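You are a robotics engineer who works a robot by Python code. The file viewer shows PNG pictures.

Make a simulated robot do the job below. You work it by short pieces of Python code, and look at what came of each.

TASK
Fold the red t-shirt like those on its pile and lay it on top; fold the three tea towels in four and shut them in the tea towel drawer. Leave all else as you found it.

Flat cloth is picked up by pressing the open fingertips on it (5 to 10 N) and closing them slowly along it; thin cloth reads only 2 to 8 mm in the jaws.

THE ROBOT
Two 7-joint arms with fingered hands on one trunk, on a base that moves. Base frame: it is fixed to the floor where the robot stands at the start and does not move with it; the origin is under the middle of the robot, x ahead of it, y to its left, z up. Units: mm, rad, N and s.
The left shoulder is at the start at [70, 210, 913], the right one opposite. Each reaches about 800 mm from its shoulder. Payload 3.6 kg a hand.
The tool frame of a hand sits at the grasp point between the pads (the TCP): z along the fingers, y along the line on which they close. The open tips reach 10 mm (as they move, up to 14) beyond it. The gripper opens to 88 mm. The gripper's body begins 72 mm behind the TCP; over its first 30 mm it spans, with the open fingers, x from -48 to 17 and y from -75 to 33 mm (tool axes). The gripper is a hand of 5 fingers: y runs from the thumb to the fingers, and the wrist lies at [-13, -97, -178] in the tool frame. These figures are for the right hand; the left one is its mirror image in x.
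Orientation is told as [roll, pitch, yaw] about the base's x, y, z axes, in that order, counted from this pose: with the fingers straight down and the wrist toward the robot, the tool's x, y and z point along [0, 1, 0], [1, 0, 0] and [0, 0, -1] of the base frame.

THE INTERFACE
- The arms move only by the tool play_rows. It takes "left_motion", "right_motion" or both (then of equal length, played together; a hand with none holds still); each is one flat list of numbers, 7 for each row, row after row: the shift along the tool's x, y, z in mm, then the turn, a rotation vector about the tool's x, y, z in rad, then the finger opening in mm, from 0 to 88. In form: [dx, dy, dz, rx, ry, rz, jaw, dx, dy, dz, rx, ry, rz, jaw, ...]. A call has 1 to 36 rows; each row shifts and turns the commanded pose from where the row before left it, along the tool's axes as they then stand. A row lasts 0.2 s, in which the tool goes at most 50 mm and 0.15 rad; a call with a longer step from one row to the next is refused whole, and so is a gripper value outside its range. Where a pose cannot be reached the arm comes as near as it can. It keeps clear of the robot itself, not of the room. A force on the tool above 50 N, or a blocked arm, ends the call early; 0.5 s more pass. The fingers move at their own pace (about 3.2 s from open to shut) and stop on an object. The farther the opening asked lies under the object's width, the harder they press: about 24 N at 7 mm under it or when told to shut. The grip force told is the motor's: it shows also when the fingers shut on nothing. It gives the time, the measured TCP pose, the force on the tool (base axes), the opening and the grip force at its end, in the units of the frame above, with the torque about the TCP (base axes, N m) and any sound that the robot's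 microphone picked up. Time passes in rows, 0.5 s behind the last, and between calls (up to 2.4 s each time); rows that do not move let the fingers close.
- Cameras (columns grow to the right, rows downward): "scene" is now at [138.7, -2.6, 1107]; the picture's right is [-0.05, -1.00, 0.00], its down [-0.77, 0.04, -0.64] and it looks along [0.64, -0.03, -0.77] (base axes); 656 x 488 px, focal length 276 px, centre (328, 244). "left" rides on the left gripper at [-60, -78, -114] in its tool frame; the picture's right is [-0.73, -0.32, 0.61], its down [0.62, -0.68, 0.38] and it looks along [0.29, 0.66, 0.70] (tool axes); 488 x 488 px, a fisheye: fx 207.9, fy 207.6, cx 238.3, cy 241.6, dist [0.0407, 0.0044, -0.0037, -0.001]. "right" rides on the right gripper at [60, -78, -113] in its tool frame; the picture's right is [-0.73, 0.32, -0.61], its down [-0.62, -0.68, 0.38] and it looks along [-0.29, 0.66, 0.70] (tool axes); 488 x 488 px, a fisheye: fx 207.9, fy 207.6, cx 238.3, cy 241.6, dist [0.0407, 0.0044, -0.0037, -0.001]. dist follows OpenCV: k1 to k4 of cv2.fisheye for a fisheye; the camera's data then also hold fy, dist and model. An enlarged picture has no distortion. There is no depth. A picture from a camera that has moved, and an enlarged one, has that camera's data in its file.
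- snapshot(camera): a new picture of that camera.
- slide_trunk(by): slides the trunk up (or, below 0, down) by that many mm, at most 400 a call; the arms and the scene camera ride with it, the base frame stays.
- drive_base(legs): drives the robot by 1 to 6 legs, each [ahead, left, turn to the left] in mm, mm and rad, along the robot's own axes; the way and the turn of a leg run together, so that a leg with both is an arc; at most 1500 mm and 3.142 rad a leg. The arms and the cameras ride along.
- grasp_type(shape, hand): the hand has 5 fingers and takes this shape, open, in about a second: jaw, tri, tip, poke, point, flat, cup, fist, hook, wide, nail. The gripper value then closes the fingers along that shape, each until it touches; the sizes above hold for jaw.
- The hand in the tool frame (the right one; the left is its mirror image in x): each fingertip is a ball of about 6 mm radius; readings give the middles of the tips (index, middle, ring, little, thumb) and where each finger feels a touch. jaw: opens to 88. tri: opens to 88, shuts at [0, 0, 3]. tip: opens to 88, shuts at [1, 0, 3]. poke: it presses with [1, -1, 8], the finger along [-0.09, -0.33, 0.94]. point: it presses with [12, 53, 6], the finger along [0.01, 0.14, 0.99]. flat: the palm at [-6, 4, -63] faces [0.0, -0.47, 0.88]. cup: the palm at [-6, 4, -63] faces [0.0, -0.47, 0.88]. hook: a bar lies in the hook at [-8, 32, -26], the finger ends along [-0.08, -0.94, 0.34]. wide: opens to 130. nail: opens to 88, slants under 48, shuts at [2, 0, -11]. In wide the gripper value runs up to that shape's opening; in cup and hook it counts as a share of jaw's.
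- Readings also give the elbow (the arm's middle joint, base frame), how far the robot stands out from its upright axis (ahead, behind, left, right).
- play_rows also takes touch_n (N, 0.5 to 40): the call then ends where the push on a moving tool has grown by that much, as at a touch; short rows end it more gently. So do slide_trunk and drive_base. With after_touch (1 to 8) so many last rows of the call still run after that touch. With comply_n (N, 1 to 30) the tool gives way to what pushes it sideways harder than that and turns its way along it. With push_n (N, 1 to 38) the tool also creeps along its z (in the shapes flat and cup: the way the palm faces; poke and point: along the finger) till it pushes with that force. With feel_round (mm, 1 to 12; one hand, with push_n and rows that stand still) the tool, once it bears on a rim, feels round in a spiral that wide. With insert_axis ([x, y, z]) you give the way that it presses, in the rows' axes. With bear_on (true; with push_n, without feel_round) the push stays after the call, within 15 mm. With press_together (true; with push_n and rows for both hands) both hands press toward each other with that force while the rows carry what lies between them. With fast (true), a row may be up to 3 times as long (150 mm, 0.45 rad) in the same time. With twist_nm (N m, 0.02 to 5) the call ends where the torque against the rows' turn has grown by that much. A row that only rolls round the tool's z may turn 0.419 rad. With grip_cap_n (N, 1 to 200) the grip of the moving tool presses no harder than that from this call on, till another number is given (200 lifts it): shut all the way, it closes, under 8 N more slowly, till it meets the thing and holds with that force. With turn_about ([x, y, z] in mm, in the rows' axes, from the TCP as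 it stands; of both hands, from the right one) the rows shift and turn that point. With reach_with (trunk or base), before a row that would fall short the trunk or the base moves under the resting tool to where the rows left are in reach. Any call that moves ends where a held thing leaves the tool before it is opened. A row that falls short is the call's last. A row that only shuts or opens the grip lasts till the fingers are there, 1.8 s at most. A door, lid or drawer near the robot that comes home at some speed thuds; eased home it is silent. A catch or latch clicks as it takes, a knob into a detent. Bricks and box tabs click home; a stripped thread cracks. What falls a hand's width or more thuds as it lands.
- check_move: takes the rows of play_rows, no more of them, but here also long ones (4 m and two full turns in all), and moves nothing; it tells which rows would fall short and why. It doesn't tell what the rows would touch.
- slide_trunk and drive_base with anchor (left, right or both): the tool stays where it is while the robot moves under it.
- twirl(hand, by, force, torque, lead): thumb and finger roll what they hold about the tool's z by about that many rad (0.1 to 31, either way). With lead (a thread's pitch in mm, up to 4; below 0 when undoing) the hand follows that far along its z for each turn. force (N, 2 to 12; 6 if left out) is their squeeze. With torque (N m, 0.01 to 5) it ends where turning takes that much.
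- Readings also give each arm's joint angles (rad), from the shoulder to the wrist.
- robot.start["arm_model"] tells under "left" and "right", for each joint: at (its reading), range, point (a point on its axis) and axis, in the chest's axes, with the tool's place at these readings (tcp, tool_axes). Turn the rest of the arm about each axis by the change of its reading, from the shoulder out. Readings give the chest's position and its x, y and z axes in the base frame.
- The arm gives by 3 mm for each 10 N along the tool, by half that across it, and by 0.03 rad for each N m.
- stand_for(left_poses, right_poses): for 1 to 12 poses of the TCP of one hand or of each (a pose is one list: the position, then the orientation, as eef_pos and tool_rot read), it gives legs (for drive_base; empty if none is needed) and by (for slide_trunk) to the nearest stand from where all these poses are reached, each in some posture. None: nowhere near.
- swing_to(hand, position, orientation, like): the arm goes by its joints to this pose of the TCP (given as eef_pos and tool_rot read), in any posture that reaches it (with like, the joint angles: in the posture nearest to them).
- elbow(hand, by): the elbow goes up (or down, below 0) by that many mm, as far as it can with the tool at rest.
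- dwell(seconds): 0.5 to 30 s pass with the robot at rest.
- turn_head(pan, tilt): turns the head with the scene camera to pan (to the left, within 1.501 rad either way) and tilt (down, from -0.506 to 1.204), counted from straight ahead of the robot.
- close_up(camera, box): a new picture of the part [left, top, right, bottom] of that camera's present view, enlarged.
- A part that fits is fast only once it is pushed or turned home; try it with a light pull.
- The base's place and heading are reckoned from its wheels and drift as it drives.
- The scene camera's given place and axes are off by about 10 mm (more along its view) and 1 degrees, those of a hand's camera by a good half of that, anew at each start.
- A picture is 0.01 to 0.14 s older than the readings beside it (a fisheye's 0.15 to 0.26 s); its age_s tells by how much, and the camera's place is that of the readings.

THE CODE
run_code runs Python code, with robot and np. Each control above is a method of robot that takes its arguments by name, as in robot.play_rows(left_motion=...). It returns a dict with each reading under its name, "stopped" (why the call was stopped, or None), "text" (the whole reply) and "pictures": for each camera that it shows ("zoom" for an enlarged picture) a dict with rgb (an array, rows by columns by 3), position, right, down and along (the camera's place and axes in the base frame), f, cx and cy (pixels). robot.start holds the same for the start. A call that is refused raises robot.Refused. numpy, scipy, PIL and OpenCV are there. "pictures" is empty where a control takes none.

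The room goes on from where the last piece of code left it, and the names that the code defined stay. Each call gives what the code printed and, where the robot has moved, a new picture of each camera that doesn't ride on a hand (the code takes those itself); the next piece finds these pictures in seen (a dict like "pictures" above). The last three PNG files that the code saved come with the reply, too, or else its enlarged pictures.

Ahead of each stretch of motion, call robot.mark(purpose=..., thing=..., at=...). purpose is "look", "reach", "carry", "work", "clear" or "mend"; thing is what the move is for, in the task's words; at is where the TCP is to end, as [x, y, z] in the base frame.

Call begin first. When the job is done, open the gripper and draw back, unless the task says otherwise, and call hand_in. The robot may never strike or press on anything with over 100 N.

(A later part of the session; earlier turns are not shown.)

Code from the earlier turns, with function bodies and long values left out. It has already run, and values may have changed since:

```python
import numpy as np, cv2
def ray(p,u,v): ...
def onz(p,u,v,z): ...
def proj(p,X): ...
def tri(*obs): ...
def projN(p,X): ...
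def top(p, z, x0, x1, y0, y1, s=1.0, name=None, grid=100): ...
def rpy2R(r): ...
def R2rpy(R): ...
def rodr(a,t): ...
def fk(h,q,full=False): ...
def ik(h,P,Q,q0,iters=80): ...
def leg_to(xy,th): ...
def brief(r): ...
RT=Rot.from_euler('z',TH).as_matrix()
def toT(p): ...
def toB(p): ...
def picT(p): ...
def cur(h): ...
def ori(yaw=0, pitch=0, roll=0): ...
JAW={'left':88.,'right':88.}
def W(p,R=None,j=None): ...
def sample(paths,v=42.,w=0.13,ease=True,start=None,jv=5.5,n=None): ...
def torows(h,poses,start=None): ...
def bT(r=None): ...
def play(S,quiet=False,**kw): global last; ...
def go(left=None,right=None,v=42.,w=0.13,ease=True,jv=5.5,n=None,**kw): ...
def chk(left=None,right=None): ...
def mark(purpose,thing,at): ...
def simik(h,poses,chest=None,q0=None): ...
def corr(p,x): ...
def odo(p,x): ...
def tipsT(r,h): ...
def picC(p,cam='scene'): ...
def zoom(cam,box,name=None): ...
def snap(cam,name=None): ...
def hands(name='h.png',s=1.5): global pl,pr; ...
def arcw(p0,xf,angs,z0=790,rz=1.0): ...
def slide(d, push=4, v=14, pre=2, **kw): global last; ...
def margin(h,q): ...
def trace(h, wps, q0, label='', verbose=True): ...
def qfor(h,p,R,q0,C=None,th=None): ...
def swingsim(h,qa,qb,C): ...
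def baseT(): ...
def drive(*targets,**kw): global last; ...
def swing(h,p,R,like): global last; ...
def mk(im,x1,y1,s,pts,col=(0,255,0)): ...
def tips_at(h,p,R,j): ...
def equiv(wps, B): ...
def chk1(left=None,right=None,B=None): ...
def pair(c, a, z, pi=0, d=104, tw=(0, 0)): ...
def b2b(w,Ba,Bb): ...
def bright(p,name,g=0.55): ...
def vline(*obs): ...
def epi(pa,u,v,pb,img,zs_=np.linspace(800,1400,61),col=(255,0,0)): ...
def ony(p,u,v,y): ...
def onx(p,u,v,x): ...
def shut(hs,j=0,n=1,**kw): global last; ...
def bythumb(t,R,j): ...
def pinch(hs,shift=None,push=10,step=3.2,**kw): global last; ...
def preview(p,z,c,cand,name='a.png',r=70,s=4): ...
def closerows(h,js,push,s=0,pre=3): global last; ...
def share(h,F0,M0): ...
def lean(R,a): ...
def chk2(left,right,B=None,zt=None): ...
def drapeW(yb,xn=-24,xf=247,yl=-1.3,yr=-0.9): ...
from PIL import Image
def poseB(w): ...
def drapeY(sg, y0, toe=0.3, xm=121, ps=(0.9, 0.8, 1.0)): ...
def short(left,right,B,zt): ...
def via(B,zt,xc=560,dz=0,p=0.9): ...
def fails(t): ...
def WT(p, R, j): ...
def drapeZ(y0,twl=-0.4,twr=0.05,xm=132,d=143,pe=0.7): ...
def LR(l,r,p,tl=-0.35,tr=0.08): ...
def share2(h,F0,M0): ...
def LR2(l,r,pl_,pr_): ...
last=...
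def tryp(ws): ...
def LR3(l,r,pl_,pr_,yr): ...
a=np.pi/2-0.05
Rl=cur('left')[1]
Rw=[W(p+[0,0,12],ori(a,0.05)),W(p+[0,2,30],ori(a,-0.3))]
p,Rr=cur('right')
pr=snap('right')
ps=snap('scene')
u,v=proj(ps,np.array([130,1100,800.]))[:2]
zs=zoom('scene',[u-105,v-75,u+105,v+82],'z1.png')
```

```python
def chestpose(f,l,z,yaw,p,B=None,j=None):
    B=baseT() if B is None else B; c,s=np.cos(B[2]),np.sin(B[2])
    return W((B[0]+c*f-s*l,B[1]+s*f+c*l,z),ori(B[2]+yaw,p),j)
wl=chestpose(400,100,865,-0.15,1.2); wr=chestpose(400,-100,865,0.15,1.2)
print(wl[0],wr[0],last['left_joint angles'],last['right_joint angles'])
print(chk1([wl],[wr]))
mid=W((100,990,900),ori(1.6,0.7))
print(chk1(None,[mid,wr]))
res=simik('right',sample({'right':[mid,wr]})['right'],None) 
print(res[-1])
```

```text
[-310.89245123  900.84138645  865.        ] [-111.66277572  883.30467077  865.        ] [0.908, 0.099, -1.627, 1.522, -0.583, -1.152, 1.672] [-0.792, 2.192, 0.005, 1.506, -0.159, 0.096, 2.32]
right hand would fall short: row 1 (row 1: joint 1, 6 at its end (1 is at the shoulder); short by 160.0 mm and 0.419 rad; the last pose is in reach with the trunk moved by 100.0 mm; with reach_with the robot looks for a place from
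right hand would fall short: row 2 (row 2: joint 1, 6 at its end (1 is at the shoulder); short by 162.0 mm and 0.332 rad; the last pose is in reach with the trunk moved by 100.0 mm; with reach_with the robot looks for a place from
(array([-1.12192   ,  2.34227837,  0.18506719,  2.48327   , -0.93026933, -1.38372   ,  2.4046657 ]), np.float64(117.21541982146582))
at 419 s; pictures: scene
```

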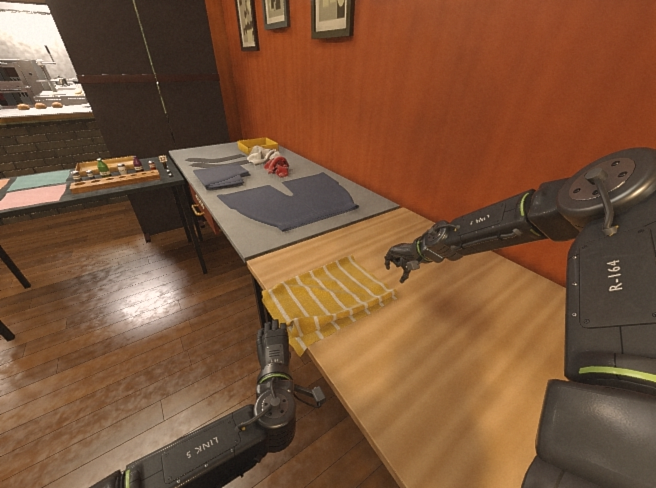

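```python
def chestA():
    return toT(last['chest position']), RT.T@np.array(last['chest axes']).T
def solve(h,w,q0):
    C,A=chestA(); return ik(h,A.T@(w[0]-C),A.T@w[1],q0,300)
def simswing(h,q1,q0=None):
    C,A=chestA(); q0=np.array(last[h+'_joint angles']) if q0 is None else q0
    for s in np.linspace(0,1,7):
        P,Q,pts,_=fk(h,q0+s*(np.array(q1)-q0),True)
        print(round(s,2),'tcp',(A@P+C).round(0),'wrist',(A@pts[5]+C).round(0),'elb',(A@pts[3]+C).round(0))
qE=[0.147,0.738,-1.274,1.904,-1.658,-1.21,2.051]
wr=chestpose(430,-100,900,0.15,1.2)
q,e=solve('right',wr,qE); print(q.round(2),e); simswing('right',q)
```

```text
[ 0.21  0.82 -1.15  2.3  -1.37 -1.12  1.68] 0.05918564729847835
0.0 tcp [ 283. 1009.  867.] wrist [ 289.  893. 1034.] elb [ 233.  673. 1219.]
0.17 tcp [328. 938. 822.] wrist [310. 814. 982.] elb [ 264.  612. 1188.]
0.33 tcp [307. 893. 769.] wrist [283. 756. 917.] elb [ 278.  563. 1137.]
0.5 tcp [229. 883. 733.] wrist [214. 726. 860.] elb [ 276.  534. 1073.]
0.67 tcp [115. 900. 738.] wrist [118. 719. 830.] elb [ 258.  530. 1004.]
0.83 tcp [ -7. 918. 797.] wrist [ 12. 720. 835.] elb [225. 549. 941.]
1.0 tcp [-109.  913.  900.] wrist [-84. 713. 874.] elb [180. 588. 892.]
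at 419 s; pictures: none, as the robot has not moved
```

```python
for f,l,p in ((470,-120,0.6),(500,-120,0.8),(500,-150,1.0),(520,-100,1.1)):
    wr=chestpose(f,l,890,0.15,p); print(f,l,p,wr[0].round(0),fails(chk1(None,[wr])), simik('right',sample({'right':[wr]})['right'])[-1])
```

```text
470 -120 0.6 [-86. 951. 890.] ['r:1 row 1: joint 1, 2, 6 at its end (1 is at the '] (array([-1.12192   ,  2.53563   ,  0.51827352,  2.44636476, -0.10647716, -1.35996689,  2.3305887 ]), np.float64(13.255531355309742))
500 -120 0.8 [-83. 981. 890.] ['r:1 row 1: joint 1, 6 at its end (1 is at the sho'] (array([-1.12192   ,  2.53563   ,  0.44223579,  2.36960573, -0.30931617, -1.38372   ,  2.41705154]), np.float64(31.99248681806453))
500 -150 1.0 [-53. 979. 890.] ['r:1 row 1: joint 1, 6 at its end (1 is at the sho'] (array([-1.12192   ,  2.4734191 ,  0.32101725,  2.31005699, -0.564319  , -1.38372   ,  2.4989526 ]), np.float64(47.247314764096004))
520 -100 1.1 [-101. 1003.  890.] ['r:1 row 1: joint 1, 6 at its end (1 is at the sho'] (array([-1.12192   ,  2.53563   ,  0.40649679,  2.29034081, -0.51965292, -1.38372   ,  2.47738552]), np.float64(73.60532796429996))
at 419 s; pictures: scene
```

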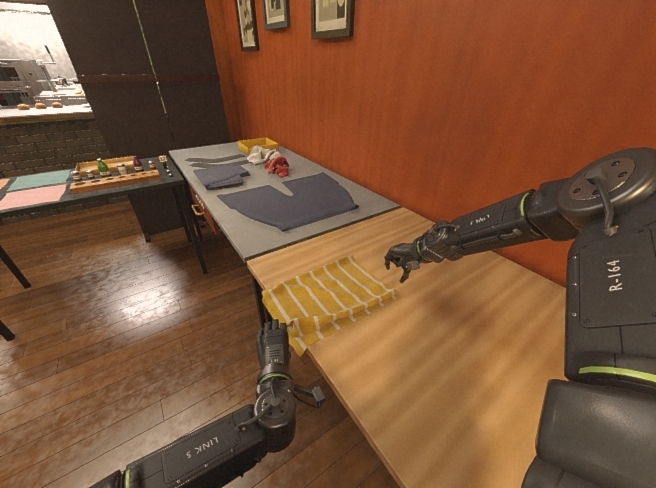

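```python
wl=chestpose(420,100,880,-0.15,1.2,j=40); mid=W((190,1000,905),ori(1.6,0.65),44)
t=chk1([wl],[mid]); print(t)
if not fails(t):
    mark('clear','yellow tea towel',mid[0])
    go([wl],[mid],v=45,quiet=True)
    last=robot.elbow(hand='right',by=-260); bT(); print(last['right_joint angles'])
    wr=chestpose(420,-100,880,0.15,1.2)
    print(chk1(None,[wr]))
```

```text
every row is in reach
t 422.7 stopped: None | baseT [-246.  494.] 1.483 chest z 1112.8
  left [-309.2  921.   880.2] [-0.01 -1.2   1.34] F [ 3.7  0.2 -5.2] open 39.5 grip 0.0 elb [-653.  663.  895.]
  right [189.9 999.3 905.5] [ 0.   -0.64  1.6 ] F [0.5 0.7 0.9] open 44.1 grip 0.0 elb [ 276.  555. 1109.]
   right hand out of reach, approached as far as the arm can row 1
[-0.784, 1.611, 0.354, 1.972, -0.469, -0.34, 2.009]
right hand would fall short: row 1 (row 1: joint 1, 6 at its end (1 is at the shoulder); short by 159.0 mm and 0.297 rad; another posture of the arm reaches the last pose; with reach_with the robot looks for a place from which the
at 423 s; pictures: scene
```

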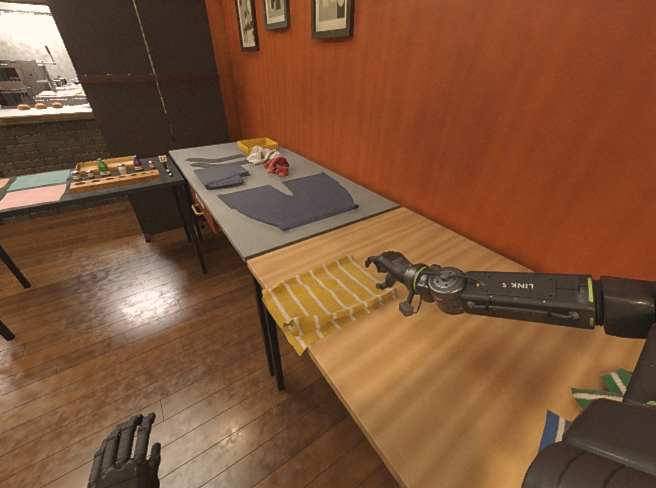

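```python
wr=chestpose(440,-100,900,0.15,1.2)
q,e=solve('right',wr,qE); print(q.round(2),e); simswing('right',q)
wr=chestpose(470,-100,950,0.15,1.2)
q,e=solve('right',wr,qE); print(q.round(2),e); simswing('right',q)
```

```text
[ 0.23  0.81 -1.14  2.29 -1.33 -1.11  1.68] 0.06800560555300789
0.0 tcp [190. 997. 906.] wrist [209. 813. 990.] elb [ 278.  555. 1108.]
0.17 tcp [199. 969. 871.] wrist [198. 782. 948.] elb [ 275.  529. 1074.]
0.33 tcp [175. 951. 841.] wrist [165. 760. 909.] elb [ 266.  515. 1034.]
0.5 tcp [123. 944. 825.] wrist [114. 749. 878.] elb [251. 516. 991.]
0.67 tcp [ 52. 943. 829.] wrist [ 51. 743. 862.] elb [231. 530. 950.]
0.83 tcp [-29. 939. 855.] wrist [-18. 736. 862.] elb [207. 557. 915.]
1.0 tcp [-108.  923.  900.] wrist [-83. 723. 874.] elb [179. 593. 891.]
[ 0.34  0.8  -1.05  2.35 -1.11 -1.07  1.53] 0.01195875880681652
0.0 tcp [190. 997. 906.] wrist [209. 813. 990.] elb [ 278.  555. 1108.]
0.17 tcp [195. 975. 883.] wrist [196. 786. 957.] elb [ 275.  529. 1074.]
0.33 tcp [170. 963. 864.] wrist [162. 770. 926.] elb [ 266.  518. 1033.]
0.5 tcp [119. 962. 857.] wrist [111. 765. 905.] elb [252. 523. 990.]
0.67 tcp [ 50. 966. 870.] wrist [ 49. 765. 897.] elb [232. 543. 950.]
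0.83 tcp [-28. 966. 902.] wrist [-17. 764. 905.] elb [207. 576. 918.]
1.0 tcp [-106.  953.  950.] wrist [-80. 753. 924.] elb [179. 620. 898.]
at 423 s; pictures: none, as the robot has not moved
```

```python
mark('reach','yellow tea towel',np.array([40,1010,950.]))
swing('right',wr[0],wr[1],q)
last=robot.grasp_type(shape='tip',hand='left'); JAW['left']=88.
drive((-432,1105,0))
last=robot.turn_head(pan=0,tilt=0.9)
ps=snap('scene'); Image.fromarray(ps['rgb']).resize((1312,976),Image.LANCZOS).save('s.png')
top(ps,784,-100,400,850,1350,1.6,'t.png',50);
```

```text
t 426.4 stopped: None | baseT [-246.  494.] 1.483 chest z 1113.0
  left [-309.9  921.1  880.1] [-0.01 -1.2   1.34] F [ 3.9  0.2 -5.4] open 39.5 grip 0.1 elb [-653.  663.  895.]
  right [-105.9  953.5  950. ] [-0.   -1.19  1.63] F [1.9 0.9 1.4] open 44.1 grip 0.0 elb [200. 678. 959.]
t 431.7 stopped: None | baseT [-443. 1105.] 0.015 chest z 1113.0
  left [ -27.9 1211.9  880. ] [-0.02 -1.2  -0.13] F [ 0.4 -2.7 -4.6] open 75.2 grip 0.1 elb [-320. 1527.  894.]
  right [  25.  1011.7  950. ] [-0.   -1.19  0.16] F [ 0.7 -1.2  1.3] open 44.1 grip 0.0 elb [-218.  680.  959.]
   cut short leg 1
at 433 s; pictures: scene, s.png, t.png
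```

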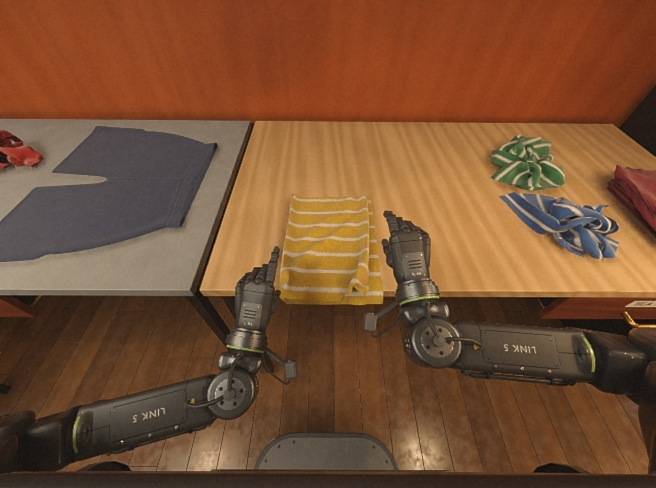

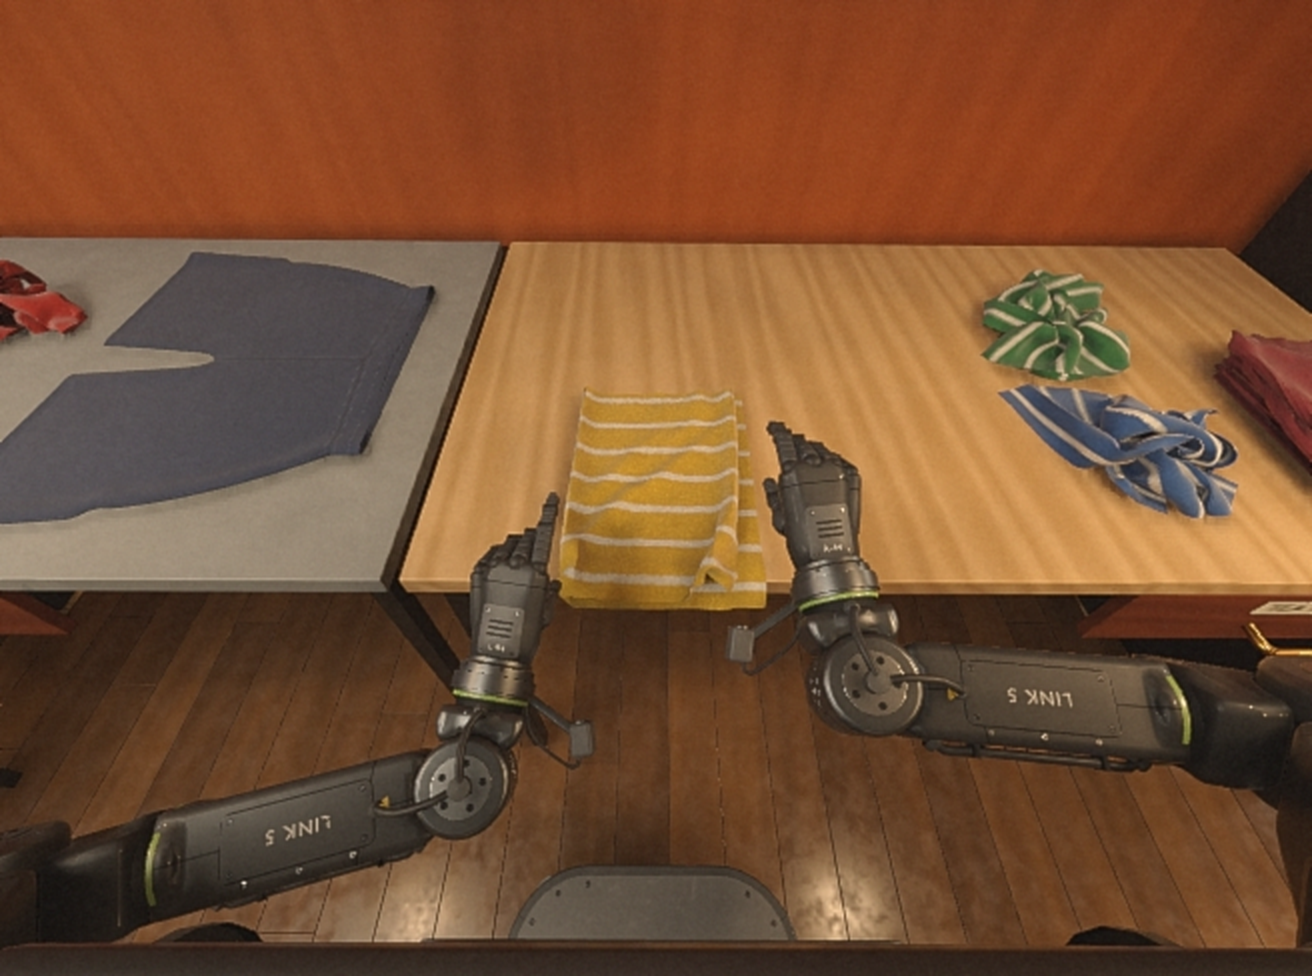

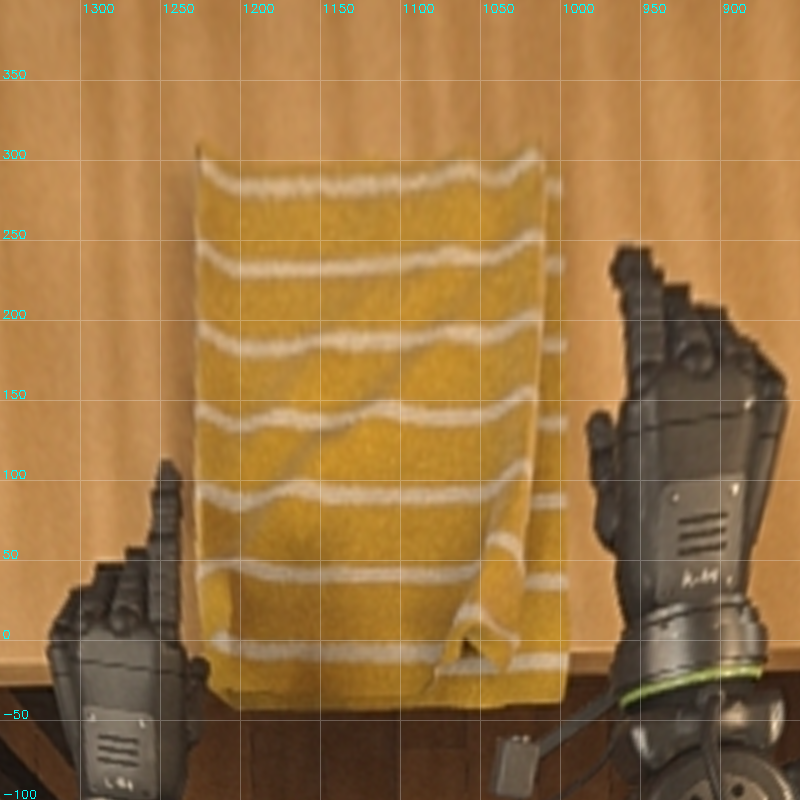

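```python
u,v=proj(ps,np.array([0,1110,790.]))[:2]
zs=zoom('scene',[u-60,v-50,u+60,v+40],'z1.png')
Rl=ori(-0.2,1.25);Rr=ori(0.2,1.25)
Lw=[W((-62,1214,835),Rl,62),W((-72,1212,780),Rl,56)]
Rw=[W((-50,1020,860),Rr,50),W((-72,1030,780),Rr,56)]
t=chk1(Lw,Rw); print(t)
if not fails(t):
    mark('reach','yellow tea towel',Lw[-1][0])
    go(Lw,Rw,v=[35,25])
    pl=snap('left');pr=snap('right')
    u,v=proj(pl,np.array([-20,1195,780.]))[:2]; zl=zoom('left',[u-60,v-60,u+60,v+60],'z2.png')
    u,v=proj(pr,np.array([-20,1040,785.]))[:2]; zr=zoom('right',[u-65,v-65,u+65,v+65],'z3.png')
```

```text
every row is in reach
t 438.7 stopped: None | baseT [-443. 1105.] 0.015 chest z 1113.5
  left [ -71.5 1211.6  780. ] [ 0.   -1.25 -0.2 ] F [ 0.3 -3.3 -4.5] open 59.5 grip 0.1 elb [-363. 1508.  872.]
  right [ -72.1 1030.2  780. ] [-0.   -1.25  0.2 ] F [ 0.8 -1.5  1.7] open 57.0 grip 0.0 elb [-358.  725.  859.]
   left joints allow a turn about the tool's z of [1.396, -2.793]
   right joints allow a turn about the tool's z of [2.618, -1.396]
   err left [ 0.5 -0.4  0. ] rot 0.001 rows 10
   err right [-0.1  0.2  0. ] rot 0.003 rows 10
at 439 s; pictures: scene, z1.png, z2.png, z3.png
```

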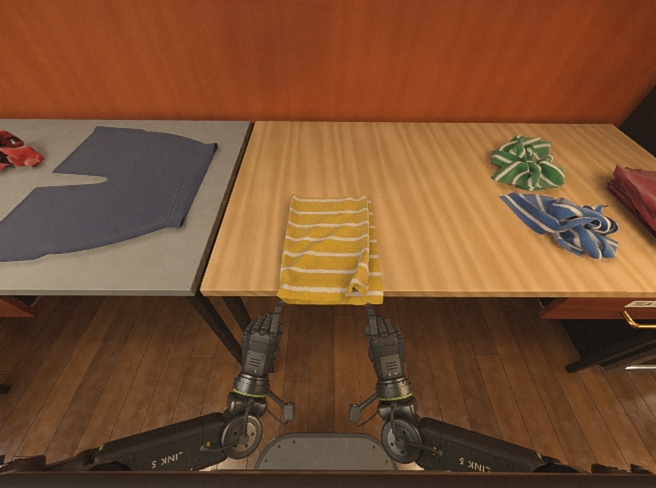

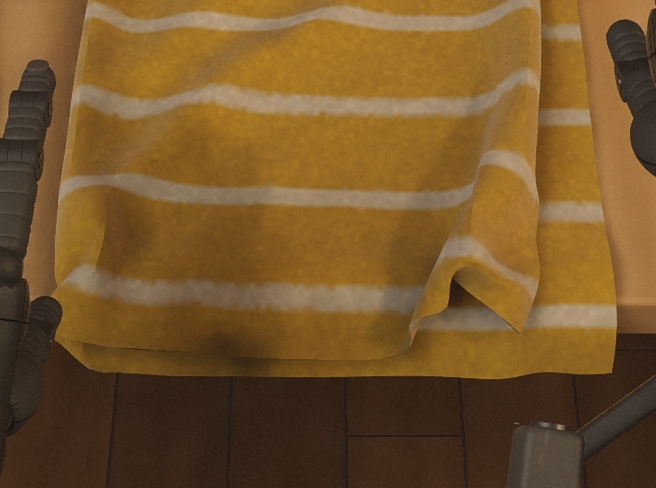

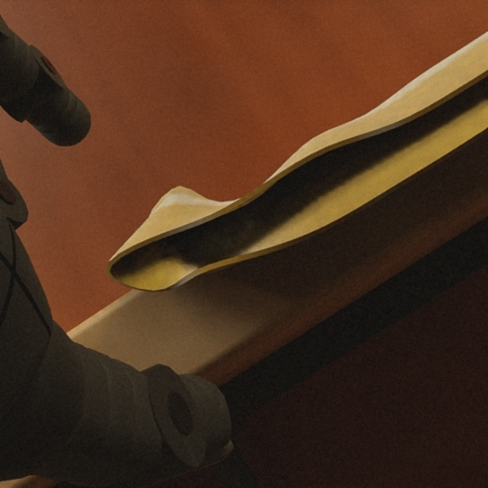

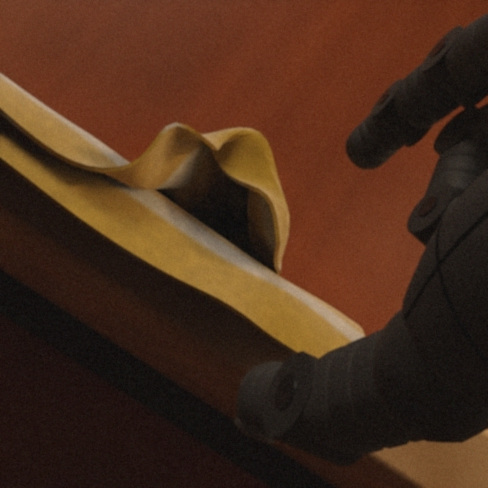

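```python
print('pleat corner',tri((zs,522,333),(zr,278,272)))
print('pleat apex',tri((zs,460,268),(zr,216,150)))
print('pleat foot',tri((zs,412,348),(zr,130,185)))
print('fold end',tri((zs,55,340),(zl,110,266)))
print('bottom edge L',tri((zs,95,370),(zl,165,290)))
for z in (765,770,775): print('bottom corner R',onz(zs,613,373,z).round(0))
print('edge from zr',[onx(zr,u,v,-33).round(0) for u,v in ((130,250),(200,292),(290,350))])
print('edge from zl',[onx(zl,u,v,-33).round(0) for u,v in ((200,272),(320,228),(420,165))])
print('table edge',onz(zs,640,302,780).round(1),onz(zs,30,305,780).round(1), onx(zl,90,318,-8).round(0),onx(zl,130,290,-8).round(0))
```

```text
pleat corner (array([ -19.9, 1030.2,  778.3]), [1.6, 1.6])
pleat apex (array([  -4.3, 1060.2,  802.2]), [2.0, 2.0])
pleat foot (array([ -25.2, 1075.6,  774.1]), [0.5, 0.5])
fold end (array([ -31. , 1220.6,  784.5]), [1.9, 1.9])
bottom edge L (array([ -37.5, 1208.3,  771.5]), [4.8, 4.8])
bottom corner R [-30. 994. 765.]
bottom corner R [-32. 995. 770.]
bottom corner R [-35. 996. 775.]
edge from zr [array([ -33., 1065.,  759.]), array([ -33., 1045.,  760.]), array([ -33., 1018.,  761.])]
edge from zl [array([ -33., 1205.,  772.]), array([ -33., 1177.,  765.]), array([ -33., 1151.,  765.])]
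table edge [ -5.2 982.7 780. ] [ -12.8 1231.9  780. ] [  -8. 1240.  781.] [  -8. 1226.  781.]
at 439 s; pictures: none, as the robot has not moved
```

```python
def WI(p,R,j):
    return W(np.array(p,float)-R@np.array([0,(j/2+6),3.]),R,j)
Lw=[WT((-45,1205,748),Rl,50),WT((-21,1201,752),Rl,48),WT((-19,1200,770),Rl,30),WT((-16,1200,783),Rl,12),WT((-14,1200,786),Rl,0)]
Rw=[WI((-42,1040,800),Rr,50),WI((-30,1045,796),Rr,50),WI((-15,1049,793),Rr,50),WI((-3,1051,792),Rr,50),WI((3,1051,792),Rr,50)]
print([w[0].round(0) for w in Rw]); t=chk1(Lw,Rw); print(t)
if not fails(t):
    mark('reach','yellow tea towel',Lw[-1][0])
    go(Lw,Rw,v=14,ease=False,quiet=True); shut(['left'])
    pl=snap('left');pr=snap('right')
    u,v=proj(pl,cur('left')[0])[:2]; zl=zoom('left',[u-60,v-60,u+60,v+60],'z2.png')
    u,v=proj(pr,np.array([-10,1040,785.]))[:2]; zr=zoom('right',[u-65,v-65,u+65,v+65],'z3.png')
    ps=snap('scene');u,v=proj(ps,np.array([0,1110,790.]))[:2]
    zs=zoom('scene',[u-70,v-60,u+70,v+45],'z1.png')
```

```text
[array([ -54., 1037.,  772.]), array([ -42., 1042.,  768.]), array([ -27., 1046.,  765.]), array([ -15., 1048.,  764.]), array([  -9., 1048.,  764.])]
every row is in reach
t 442.8 stopped: None | baseT [-443. 1105.] 0.015 chest z 1113.6
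  left [ -16.  1199.1  792.1] [ 0.   -1.25 -0.2 ] F [-5.2 -4.4 -4.9] open 0.0 grip 24.1 elb [-336. 1493.  864.]
  right [ -10.  1048.1  763.6] [-0.   -1.25  0.2 ] F [ 0.8 -1.9  1.4] open 48.3 grip 0.1 elb [-323.  757.  844.]
   left_mean force [-6.38, -2.61, -4.81]
   left_touch [None, None, None, None, [4.9, -10.1, 9.9]]
   right_mean force [0.18, -1.81, 1.38]
   left joints allow a turn about the tool's z of [1.396, -2.443]
at 443 s; pictures: scene, z2.png, z3.png, z1.png
```

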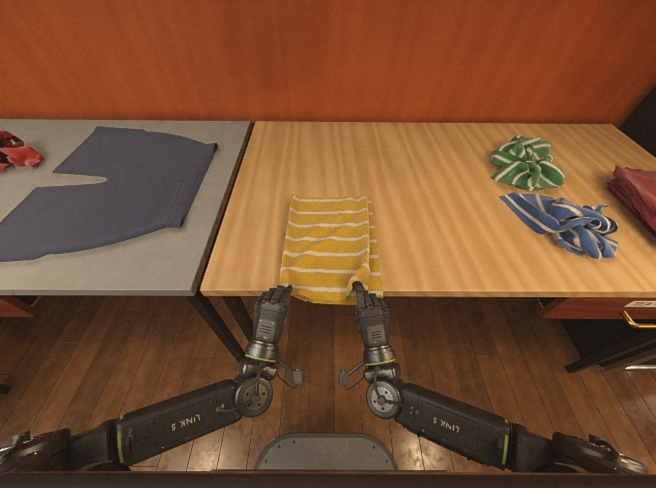

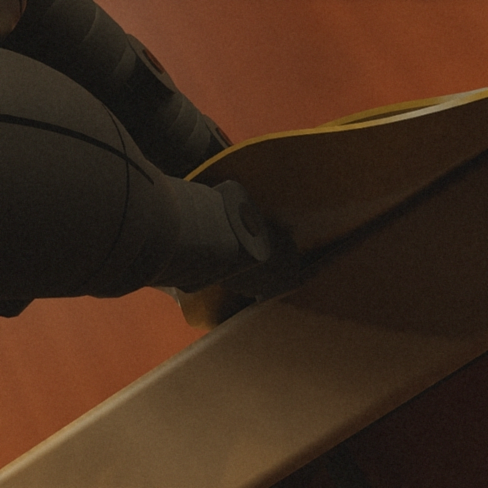

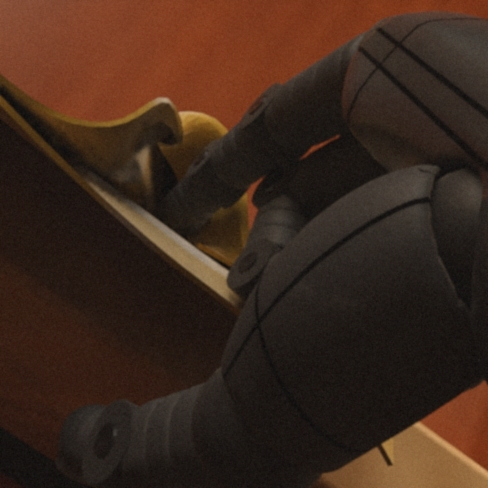

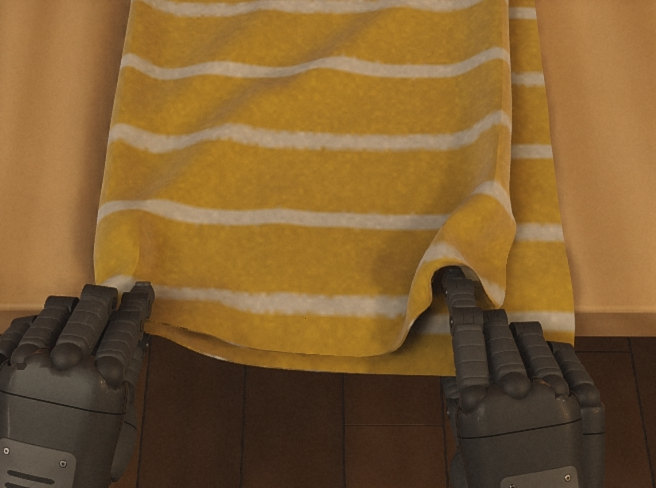

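```python
pL=cur('left')[0]
Lw=[W(pL+[-3,0,3],Rl),W(pL+[-3,0,3],Rl),W(pL+[-3,0,3],Rl)]
Rw=[WI((6,1030,794),Rr,50),WI((8,1000,796),Rr,50),WI((6,968,794),Rr,50)]
mark('work','yellow tea towel',Rw[-1][0])
go(Lw,Rw,v=12)
pr=snap('right')
u,v=proj(pr,np.array([-10,1020,785.]))[:2]; zr=zoom('right',[u-65,v-65,u+65,v+65],'z3.png')
ps=snap('scene');u,v=proj(ps,np.array([100,1100,790.]))[:2]
zs=zoom('scene',[u-90,v-70,u+90,v+65],'z1.png')
```

```text
t 445.0 stopped: None | baseT [-443. 1105.] 0.015 chest z 1113.5
  left [ -17.2 1199.7  794.8] [ 0.   -1.25 -0.2 ] F [ 0.7 -3.5 -4.9] open 0.0 grip 10.3 elb [-336. 1494.  864.]
  right [ -5.3 965.7 765.2] [-0.   -1.25  0.2 ] F [ 0.7 -1.6  1.2] open 48.3 grip 0.0 elb [-331.  700.  881.]
   left joints allow a turn about the tool's z of [1.396, -2.443]
   right joints allow a turn about the tool's z of [2.967, -1.571]
   err left [ 1.8  0.6 -0.3] rot 0.002 rows 8
   err right [ 1.   0.2 -0.3] rot 0.001 rows 8
at 445 s; pictures: scene, z3.png, z1.png
```

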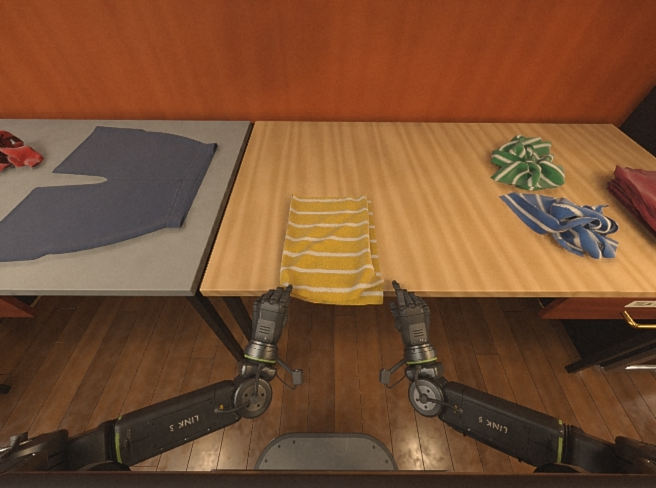

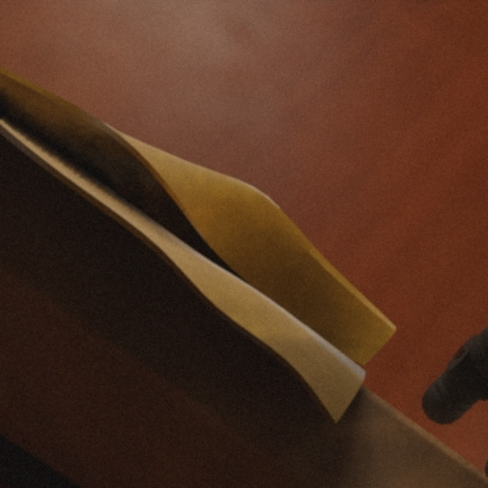

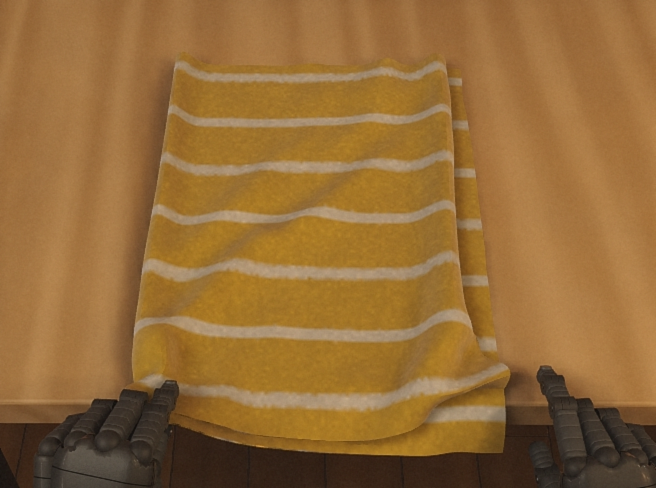

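```python
pl=snap('left'); u,v=proj(pl,cur('left')[0])[:2]; zl=zoom('left',[u-50,v-50,u+50,v+50],'z2.png')
im=zl['rgb'].astype(float); Image.fromarray(np.clip(255*(im/255)**0.6,0,255).astype(np.uint8)).resize((800,800),Image.BICUBIC).save('z2.png')
print(last['left_fingertips'])
print('top corner',tri((zs,507,372),(zr,396,328)),tri((zs,503,388),(zr,365,365)))
print('bottom corner',tri((zs,503,453),(zr,336,423)))
u,v=proj(ps,np.array([0,1030,790.]))[:2]
zs=zoom('scene',[u-40,v-35,u+40,v+25],'z1.png')
```

```text
[[-3.2, 5.7, 3.5], [7.7, -2.0, -49.6], [21.2, -3.5, -54.7], [31.3, -3.5, -60.3], [-0.6, -6.1, 4.7]]
top corner (array([  6.1, 990.7, 798.1]), [2.3, 2.3]) (array([  3.3, 991.6, 783.9]), [1.9, 1.9])
bottom corner (array([-27.7, 991.3, 758.3]), [1.3, 1.3])
at 445 s; pictures: z2.png, z1.png
```

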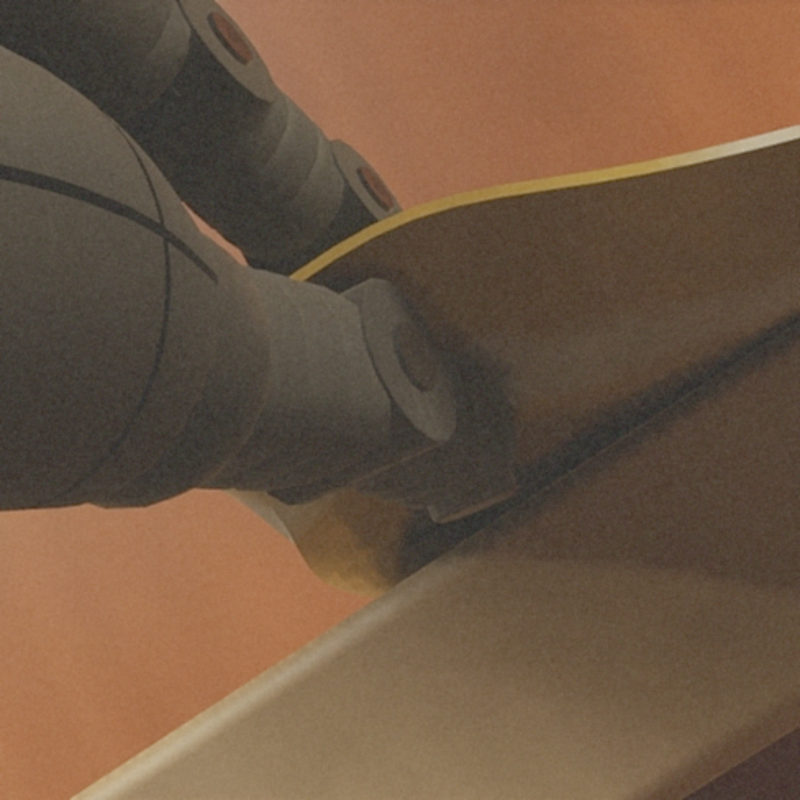

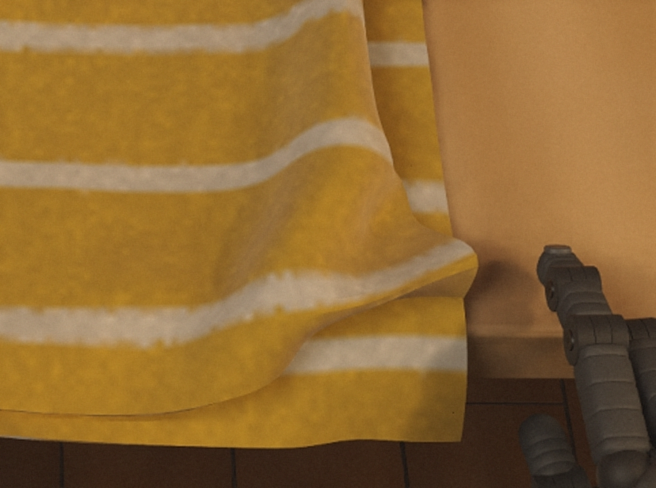

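```python
Rw=[WT((-22,975,742),Rr,62),WT((-22,1036,743),Rr,62),WT((-21,1039,770),Rr,42),WT((-17,1040,790),Rr,26),WT((-3,1042,792),Rr,14),WT((0,1042,791),Rr,0)]
t=chk1(None,Rw); print(t)
if not fails(t):
    mark('reach','yellow tea towel',Rw[-1][0])
    go(None,Rw,v=[14,20,12,10,8,6],ease=False,quiet=True); shut(['left','right'])
    print(last['left_fingertips'],last['right_fingertips'])
    pr=snap('right')
    u,v=proj(pr,cur('right')[0])[:2]; zr=zoom('right',[u-65,v-65,u+65,v+65],'z3.png')
    ps=snap('scene');u,v=proj(ps,np.array([100,1100,790.]))[:2]
    zs=zoom('scene',[u-90,v-70,u+90,v+65],'z1.png')
```

```text
every row is in reach
t 449.7 stopped: None | baseT [-443. 1105.] 0.015 chest z 1113.5
  left [ -17.2 1199.9  794.8] [ 0.   -1.25 -0.2 ] F [ 0.8 -3.4 -4.9] open 0.0 grip 11.3 elb [-336. 1494.  864.]
  right [  -0.1 1041.9  797.5] [ 0.   -1.25  0.2 ] F [ 0.7 -1.7  1.2] open 7.7 grip 24.3 elb [-323.  743.  852.]
   left_mean force [0.03, -3.51, -4.98]
   right_mean force [0.32, -1.8, 1.66]
   left joints allow a turn about the tool's z of [1.396, -2.443]
   right joints allow a turn about the tool's z of [2.269, -3.84]
[[-3.2, 5.7, 3.5], [7.7, -2.0, -49.6], [21.2, -3.5, -54.7], [31.3, -3.5, -60.3], [-0.6, -6.1, 4.7]] [[0.9, 4.9, 2.2], [-7.6, -1.8, -49.1], [-21.1, -4.9, -54.6], [-30.6, -4.3, -59.0], [-0.5, -6.4, 0.9]]
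at 450 s; pictures: scene, z3.png, z1.png
```

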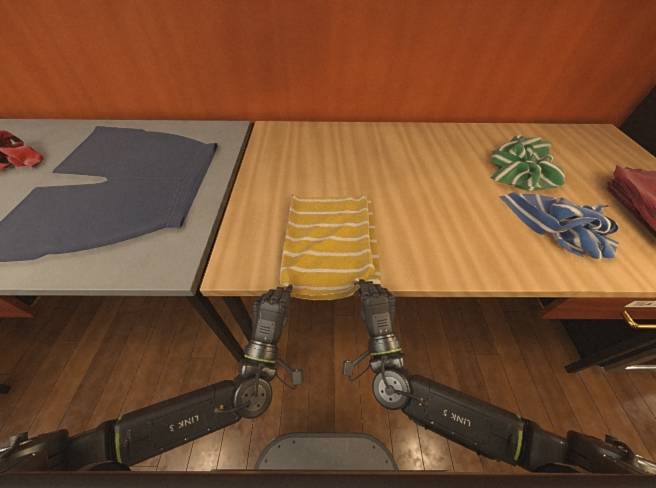

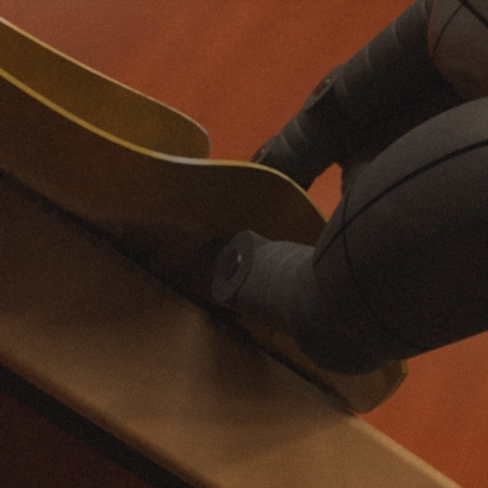

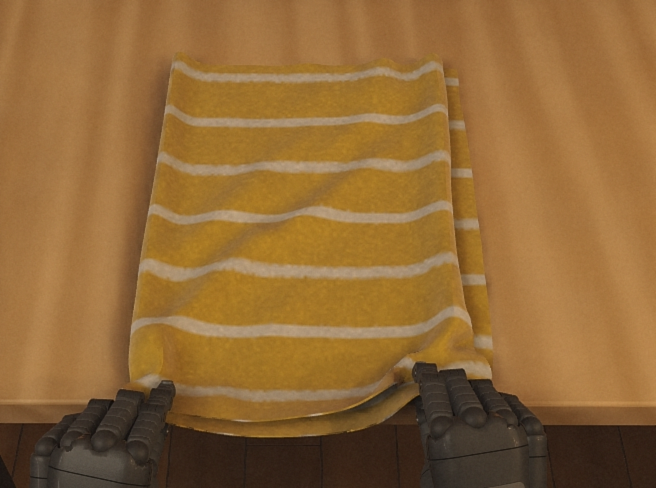

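```python
mark('mend','yellow tea towel',np.array([-4,1197,797.]))
go([WT((-16,1199,791),Rl,16),WT((-4,1196,792),Rl,16)],None,v=6,ease=False,quiet=True); shut(['left'])
print(last['left_fingertips'])
pl=snap('left'); u,v=proj(pl,cur('left')[0])[:2]; zl=zoom('left',[u-50,v-50,u+50,v+50],'z2.png')
ps=snap('scene');u,v=proj(ps,np.array([0,1190,790.]))[:2]
zs=zoom('scene',[u-40,v-35,u+40,v+25],'z1.png')
```

```text
t 453.6 stopped: None | baseT [-443. 1105.] 0.015 chest z 1113.5
  left [  -1.2 1195.3  806.2] [ 0.   -1.25 -0.2 ] F [ 0.  -3.4 -5.2] open 0.0 grip 23.7 elb [-328. 1491.  863.]
  right [  -0.1 1041.8  797.5] [-0.   -1.25  0.2 ] F [ 1.  -1.6  1.6] open 7.7 grip 23.7 elb [-323.  743.  852.]
   left_mean force [-0.63, -3.01, -5.08]
   right_mean force [0.44, -1.83, 1.58]
   left joints allow a turn about the tool's z of [3.84, -2.269]
[[-2.8, 3.6, 3.3], [7.4, -2.2, -45.8], [21.0, -6.1, -51.2], [29.9, -5.9, -56.2], [0.3, -5.6, 3.2]]
at 454 s; pictures: scene, z2.png, z1.png
```

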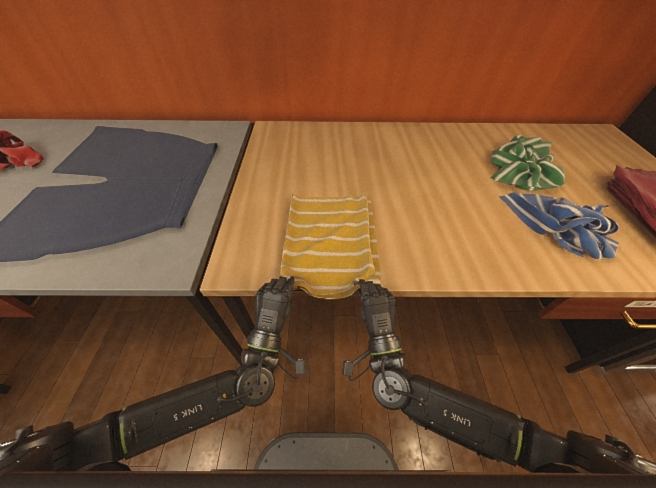

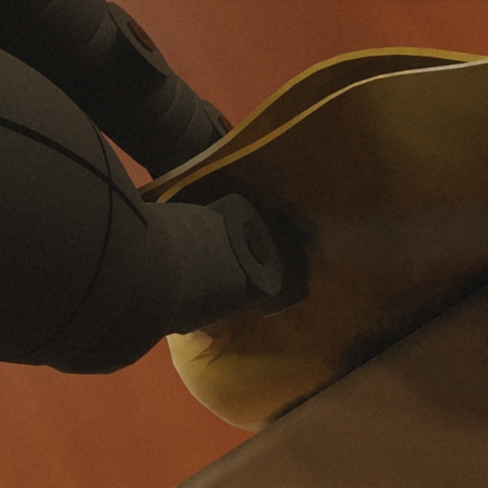

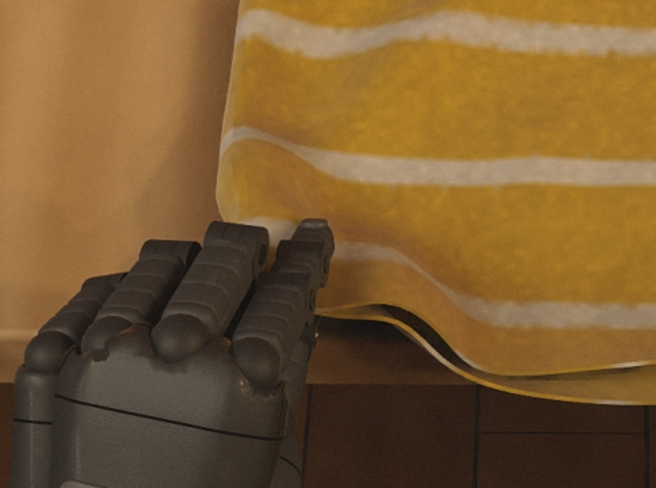

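```python
def LRx(c,z,p,d=78,dz=0,tl=-0.2,tr=0.2,dx=0):
    return W((c[0]+dx/2,c[1]+d,z+dz/2),ori(tl,p)),W((c[0]-dx/2,c[1]-d,z-dz/2),ori(tr,p))
ws=[LRx((15,1119),840,1.2),LRx((105,1160),1010,1.0,dz=6),LRx((110,1275),1130,0.85,dz=8,tr=0.3,tl=-0.15)]
nx=[LRx((140,1275),1090,0.85,tr=0.3,tl=-0.15),LRx((270,1275),935,0.8,tr=0.3,tl=-0.15),LRx((150,1275),815,1.0,tr=0.3,tl=-0.15),LRx((0,1275),812,1.1,tr=0.3,tl=-0.15)]
f=tryp(ws+nx); print(f)
if not f:
    mark('work','yellow tea towel',ws[-1][0][0])
    go([w[0] for w in ws],[w[1] for w in ws],v=[22,38,34])
    ps=snap('scene'); hands()
    Image.fromarray(ps['rgb']).resize((1312,976),Image.LANCZOS).save('s.png')
```

```text
[]
t 457.8 stopped: None | baseT [-443. 1105.] 0.015 chest z 1113.8
  left [ 107.3 1354.8 1133.9] [-0.01 -0.85 -0.14] F [ 1.1 -2.1 -3.5] open 0.0 grip 24.1 elb [-266. 1602. 1072.]
  right [ 110.7 1196.  1126.5] [ 0.   -0.85  0.3 ] F [ 0.6 -1.3  0.5] open 5.2 grip 23.9 elb [-112.  933.  952.]
   left joints allow a turn about the tool's z of [0.524, -0.524]
   right joints allow a turn about the tool's z of [0.0, -3.84]
   err left [-2.7  1.8 -0.1] rot 0.009 rows 14
   err right [ 0.7 -1.   0.5] rot 0.005 rows 14
at 458 s; pictures: scene, h.png, s.png
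```

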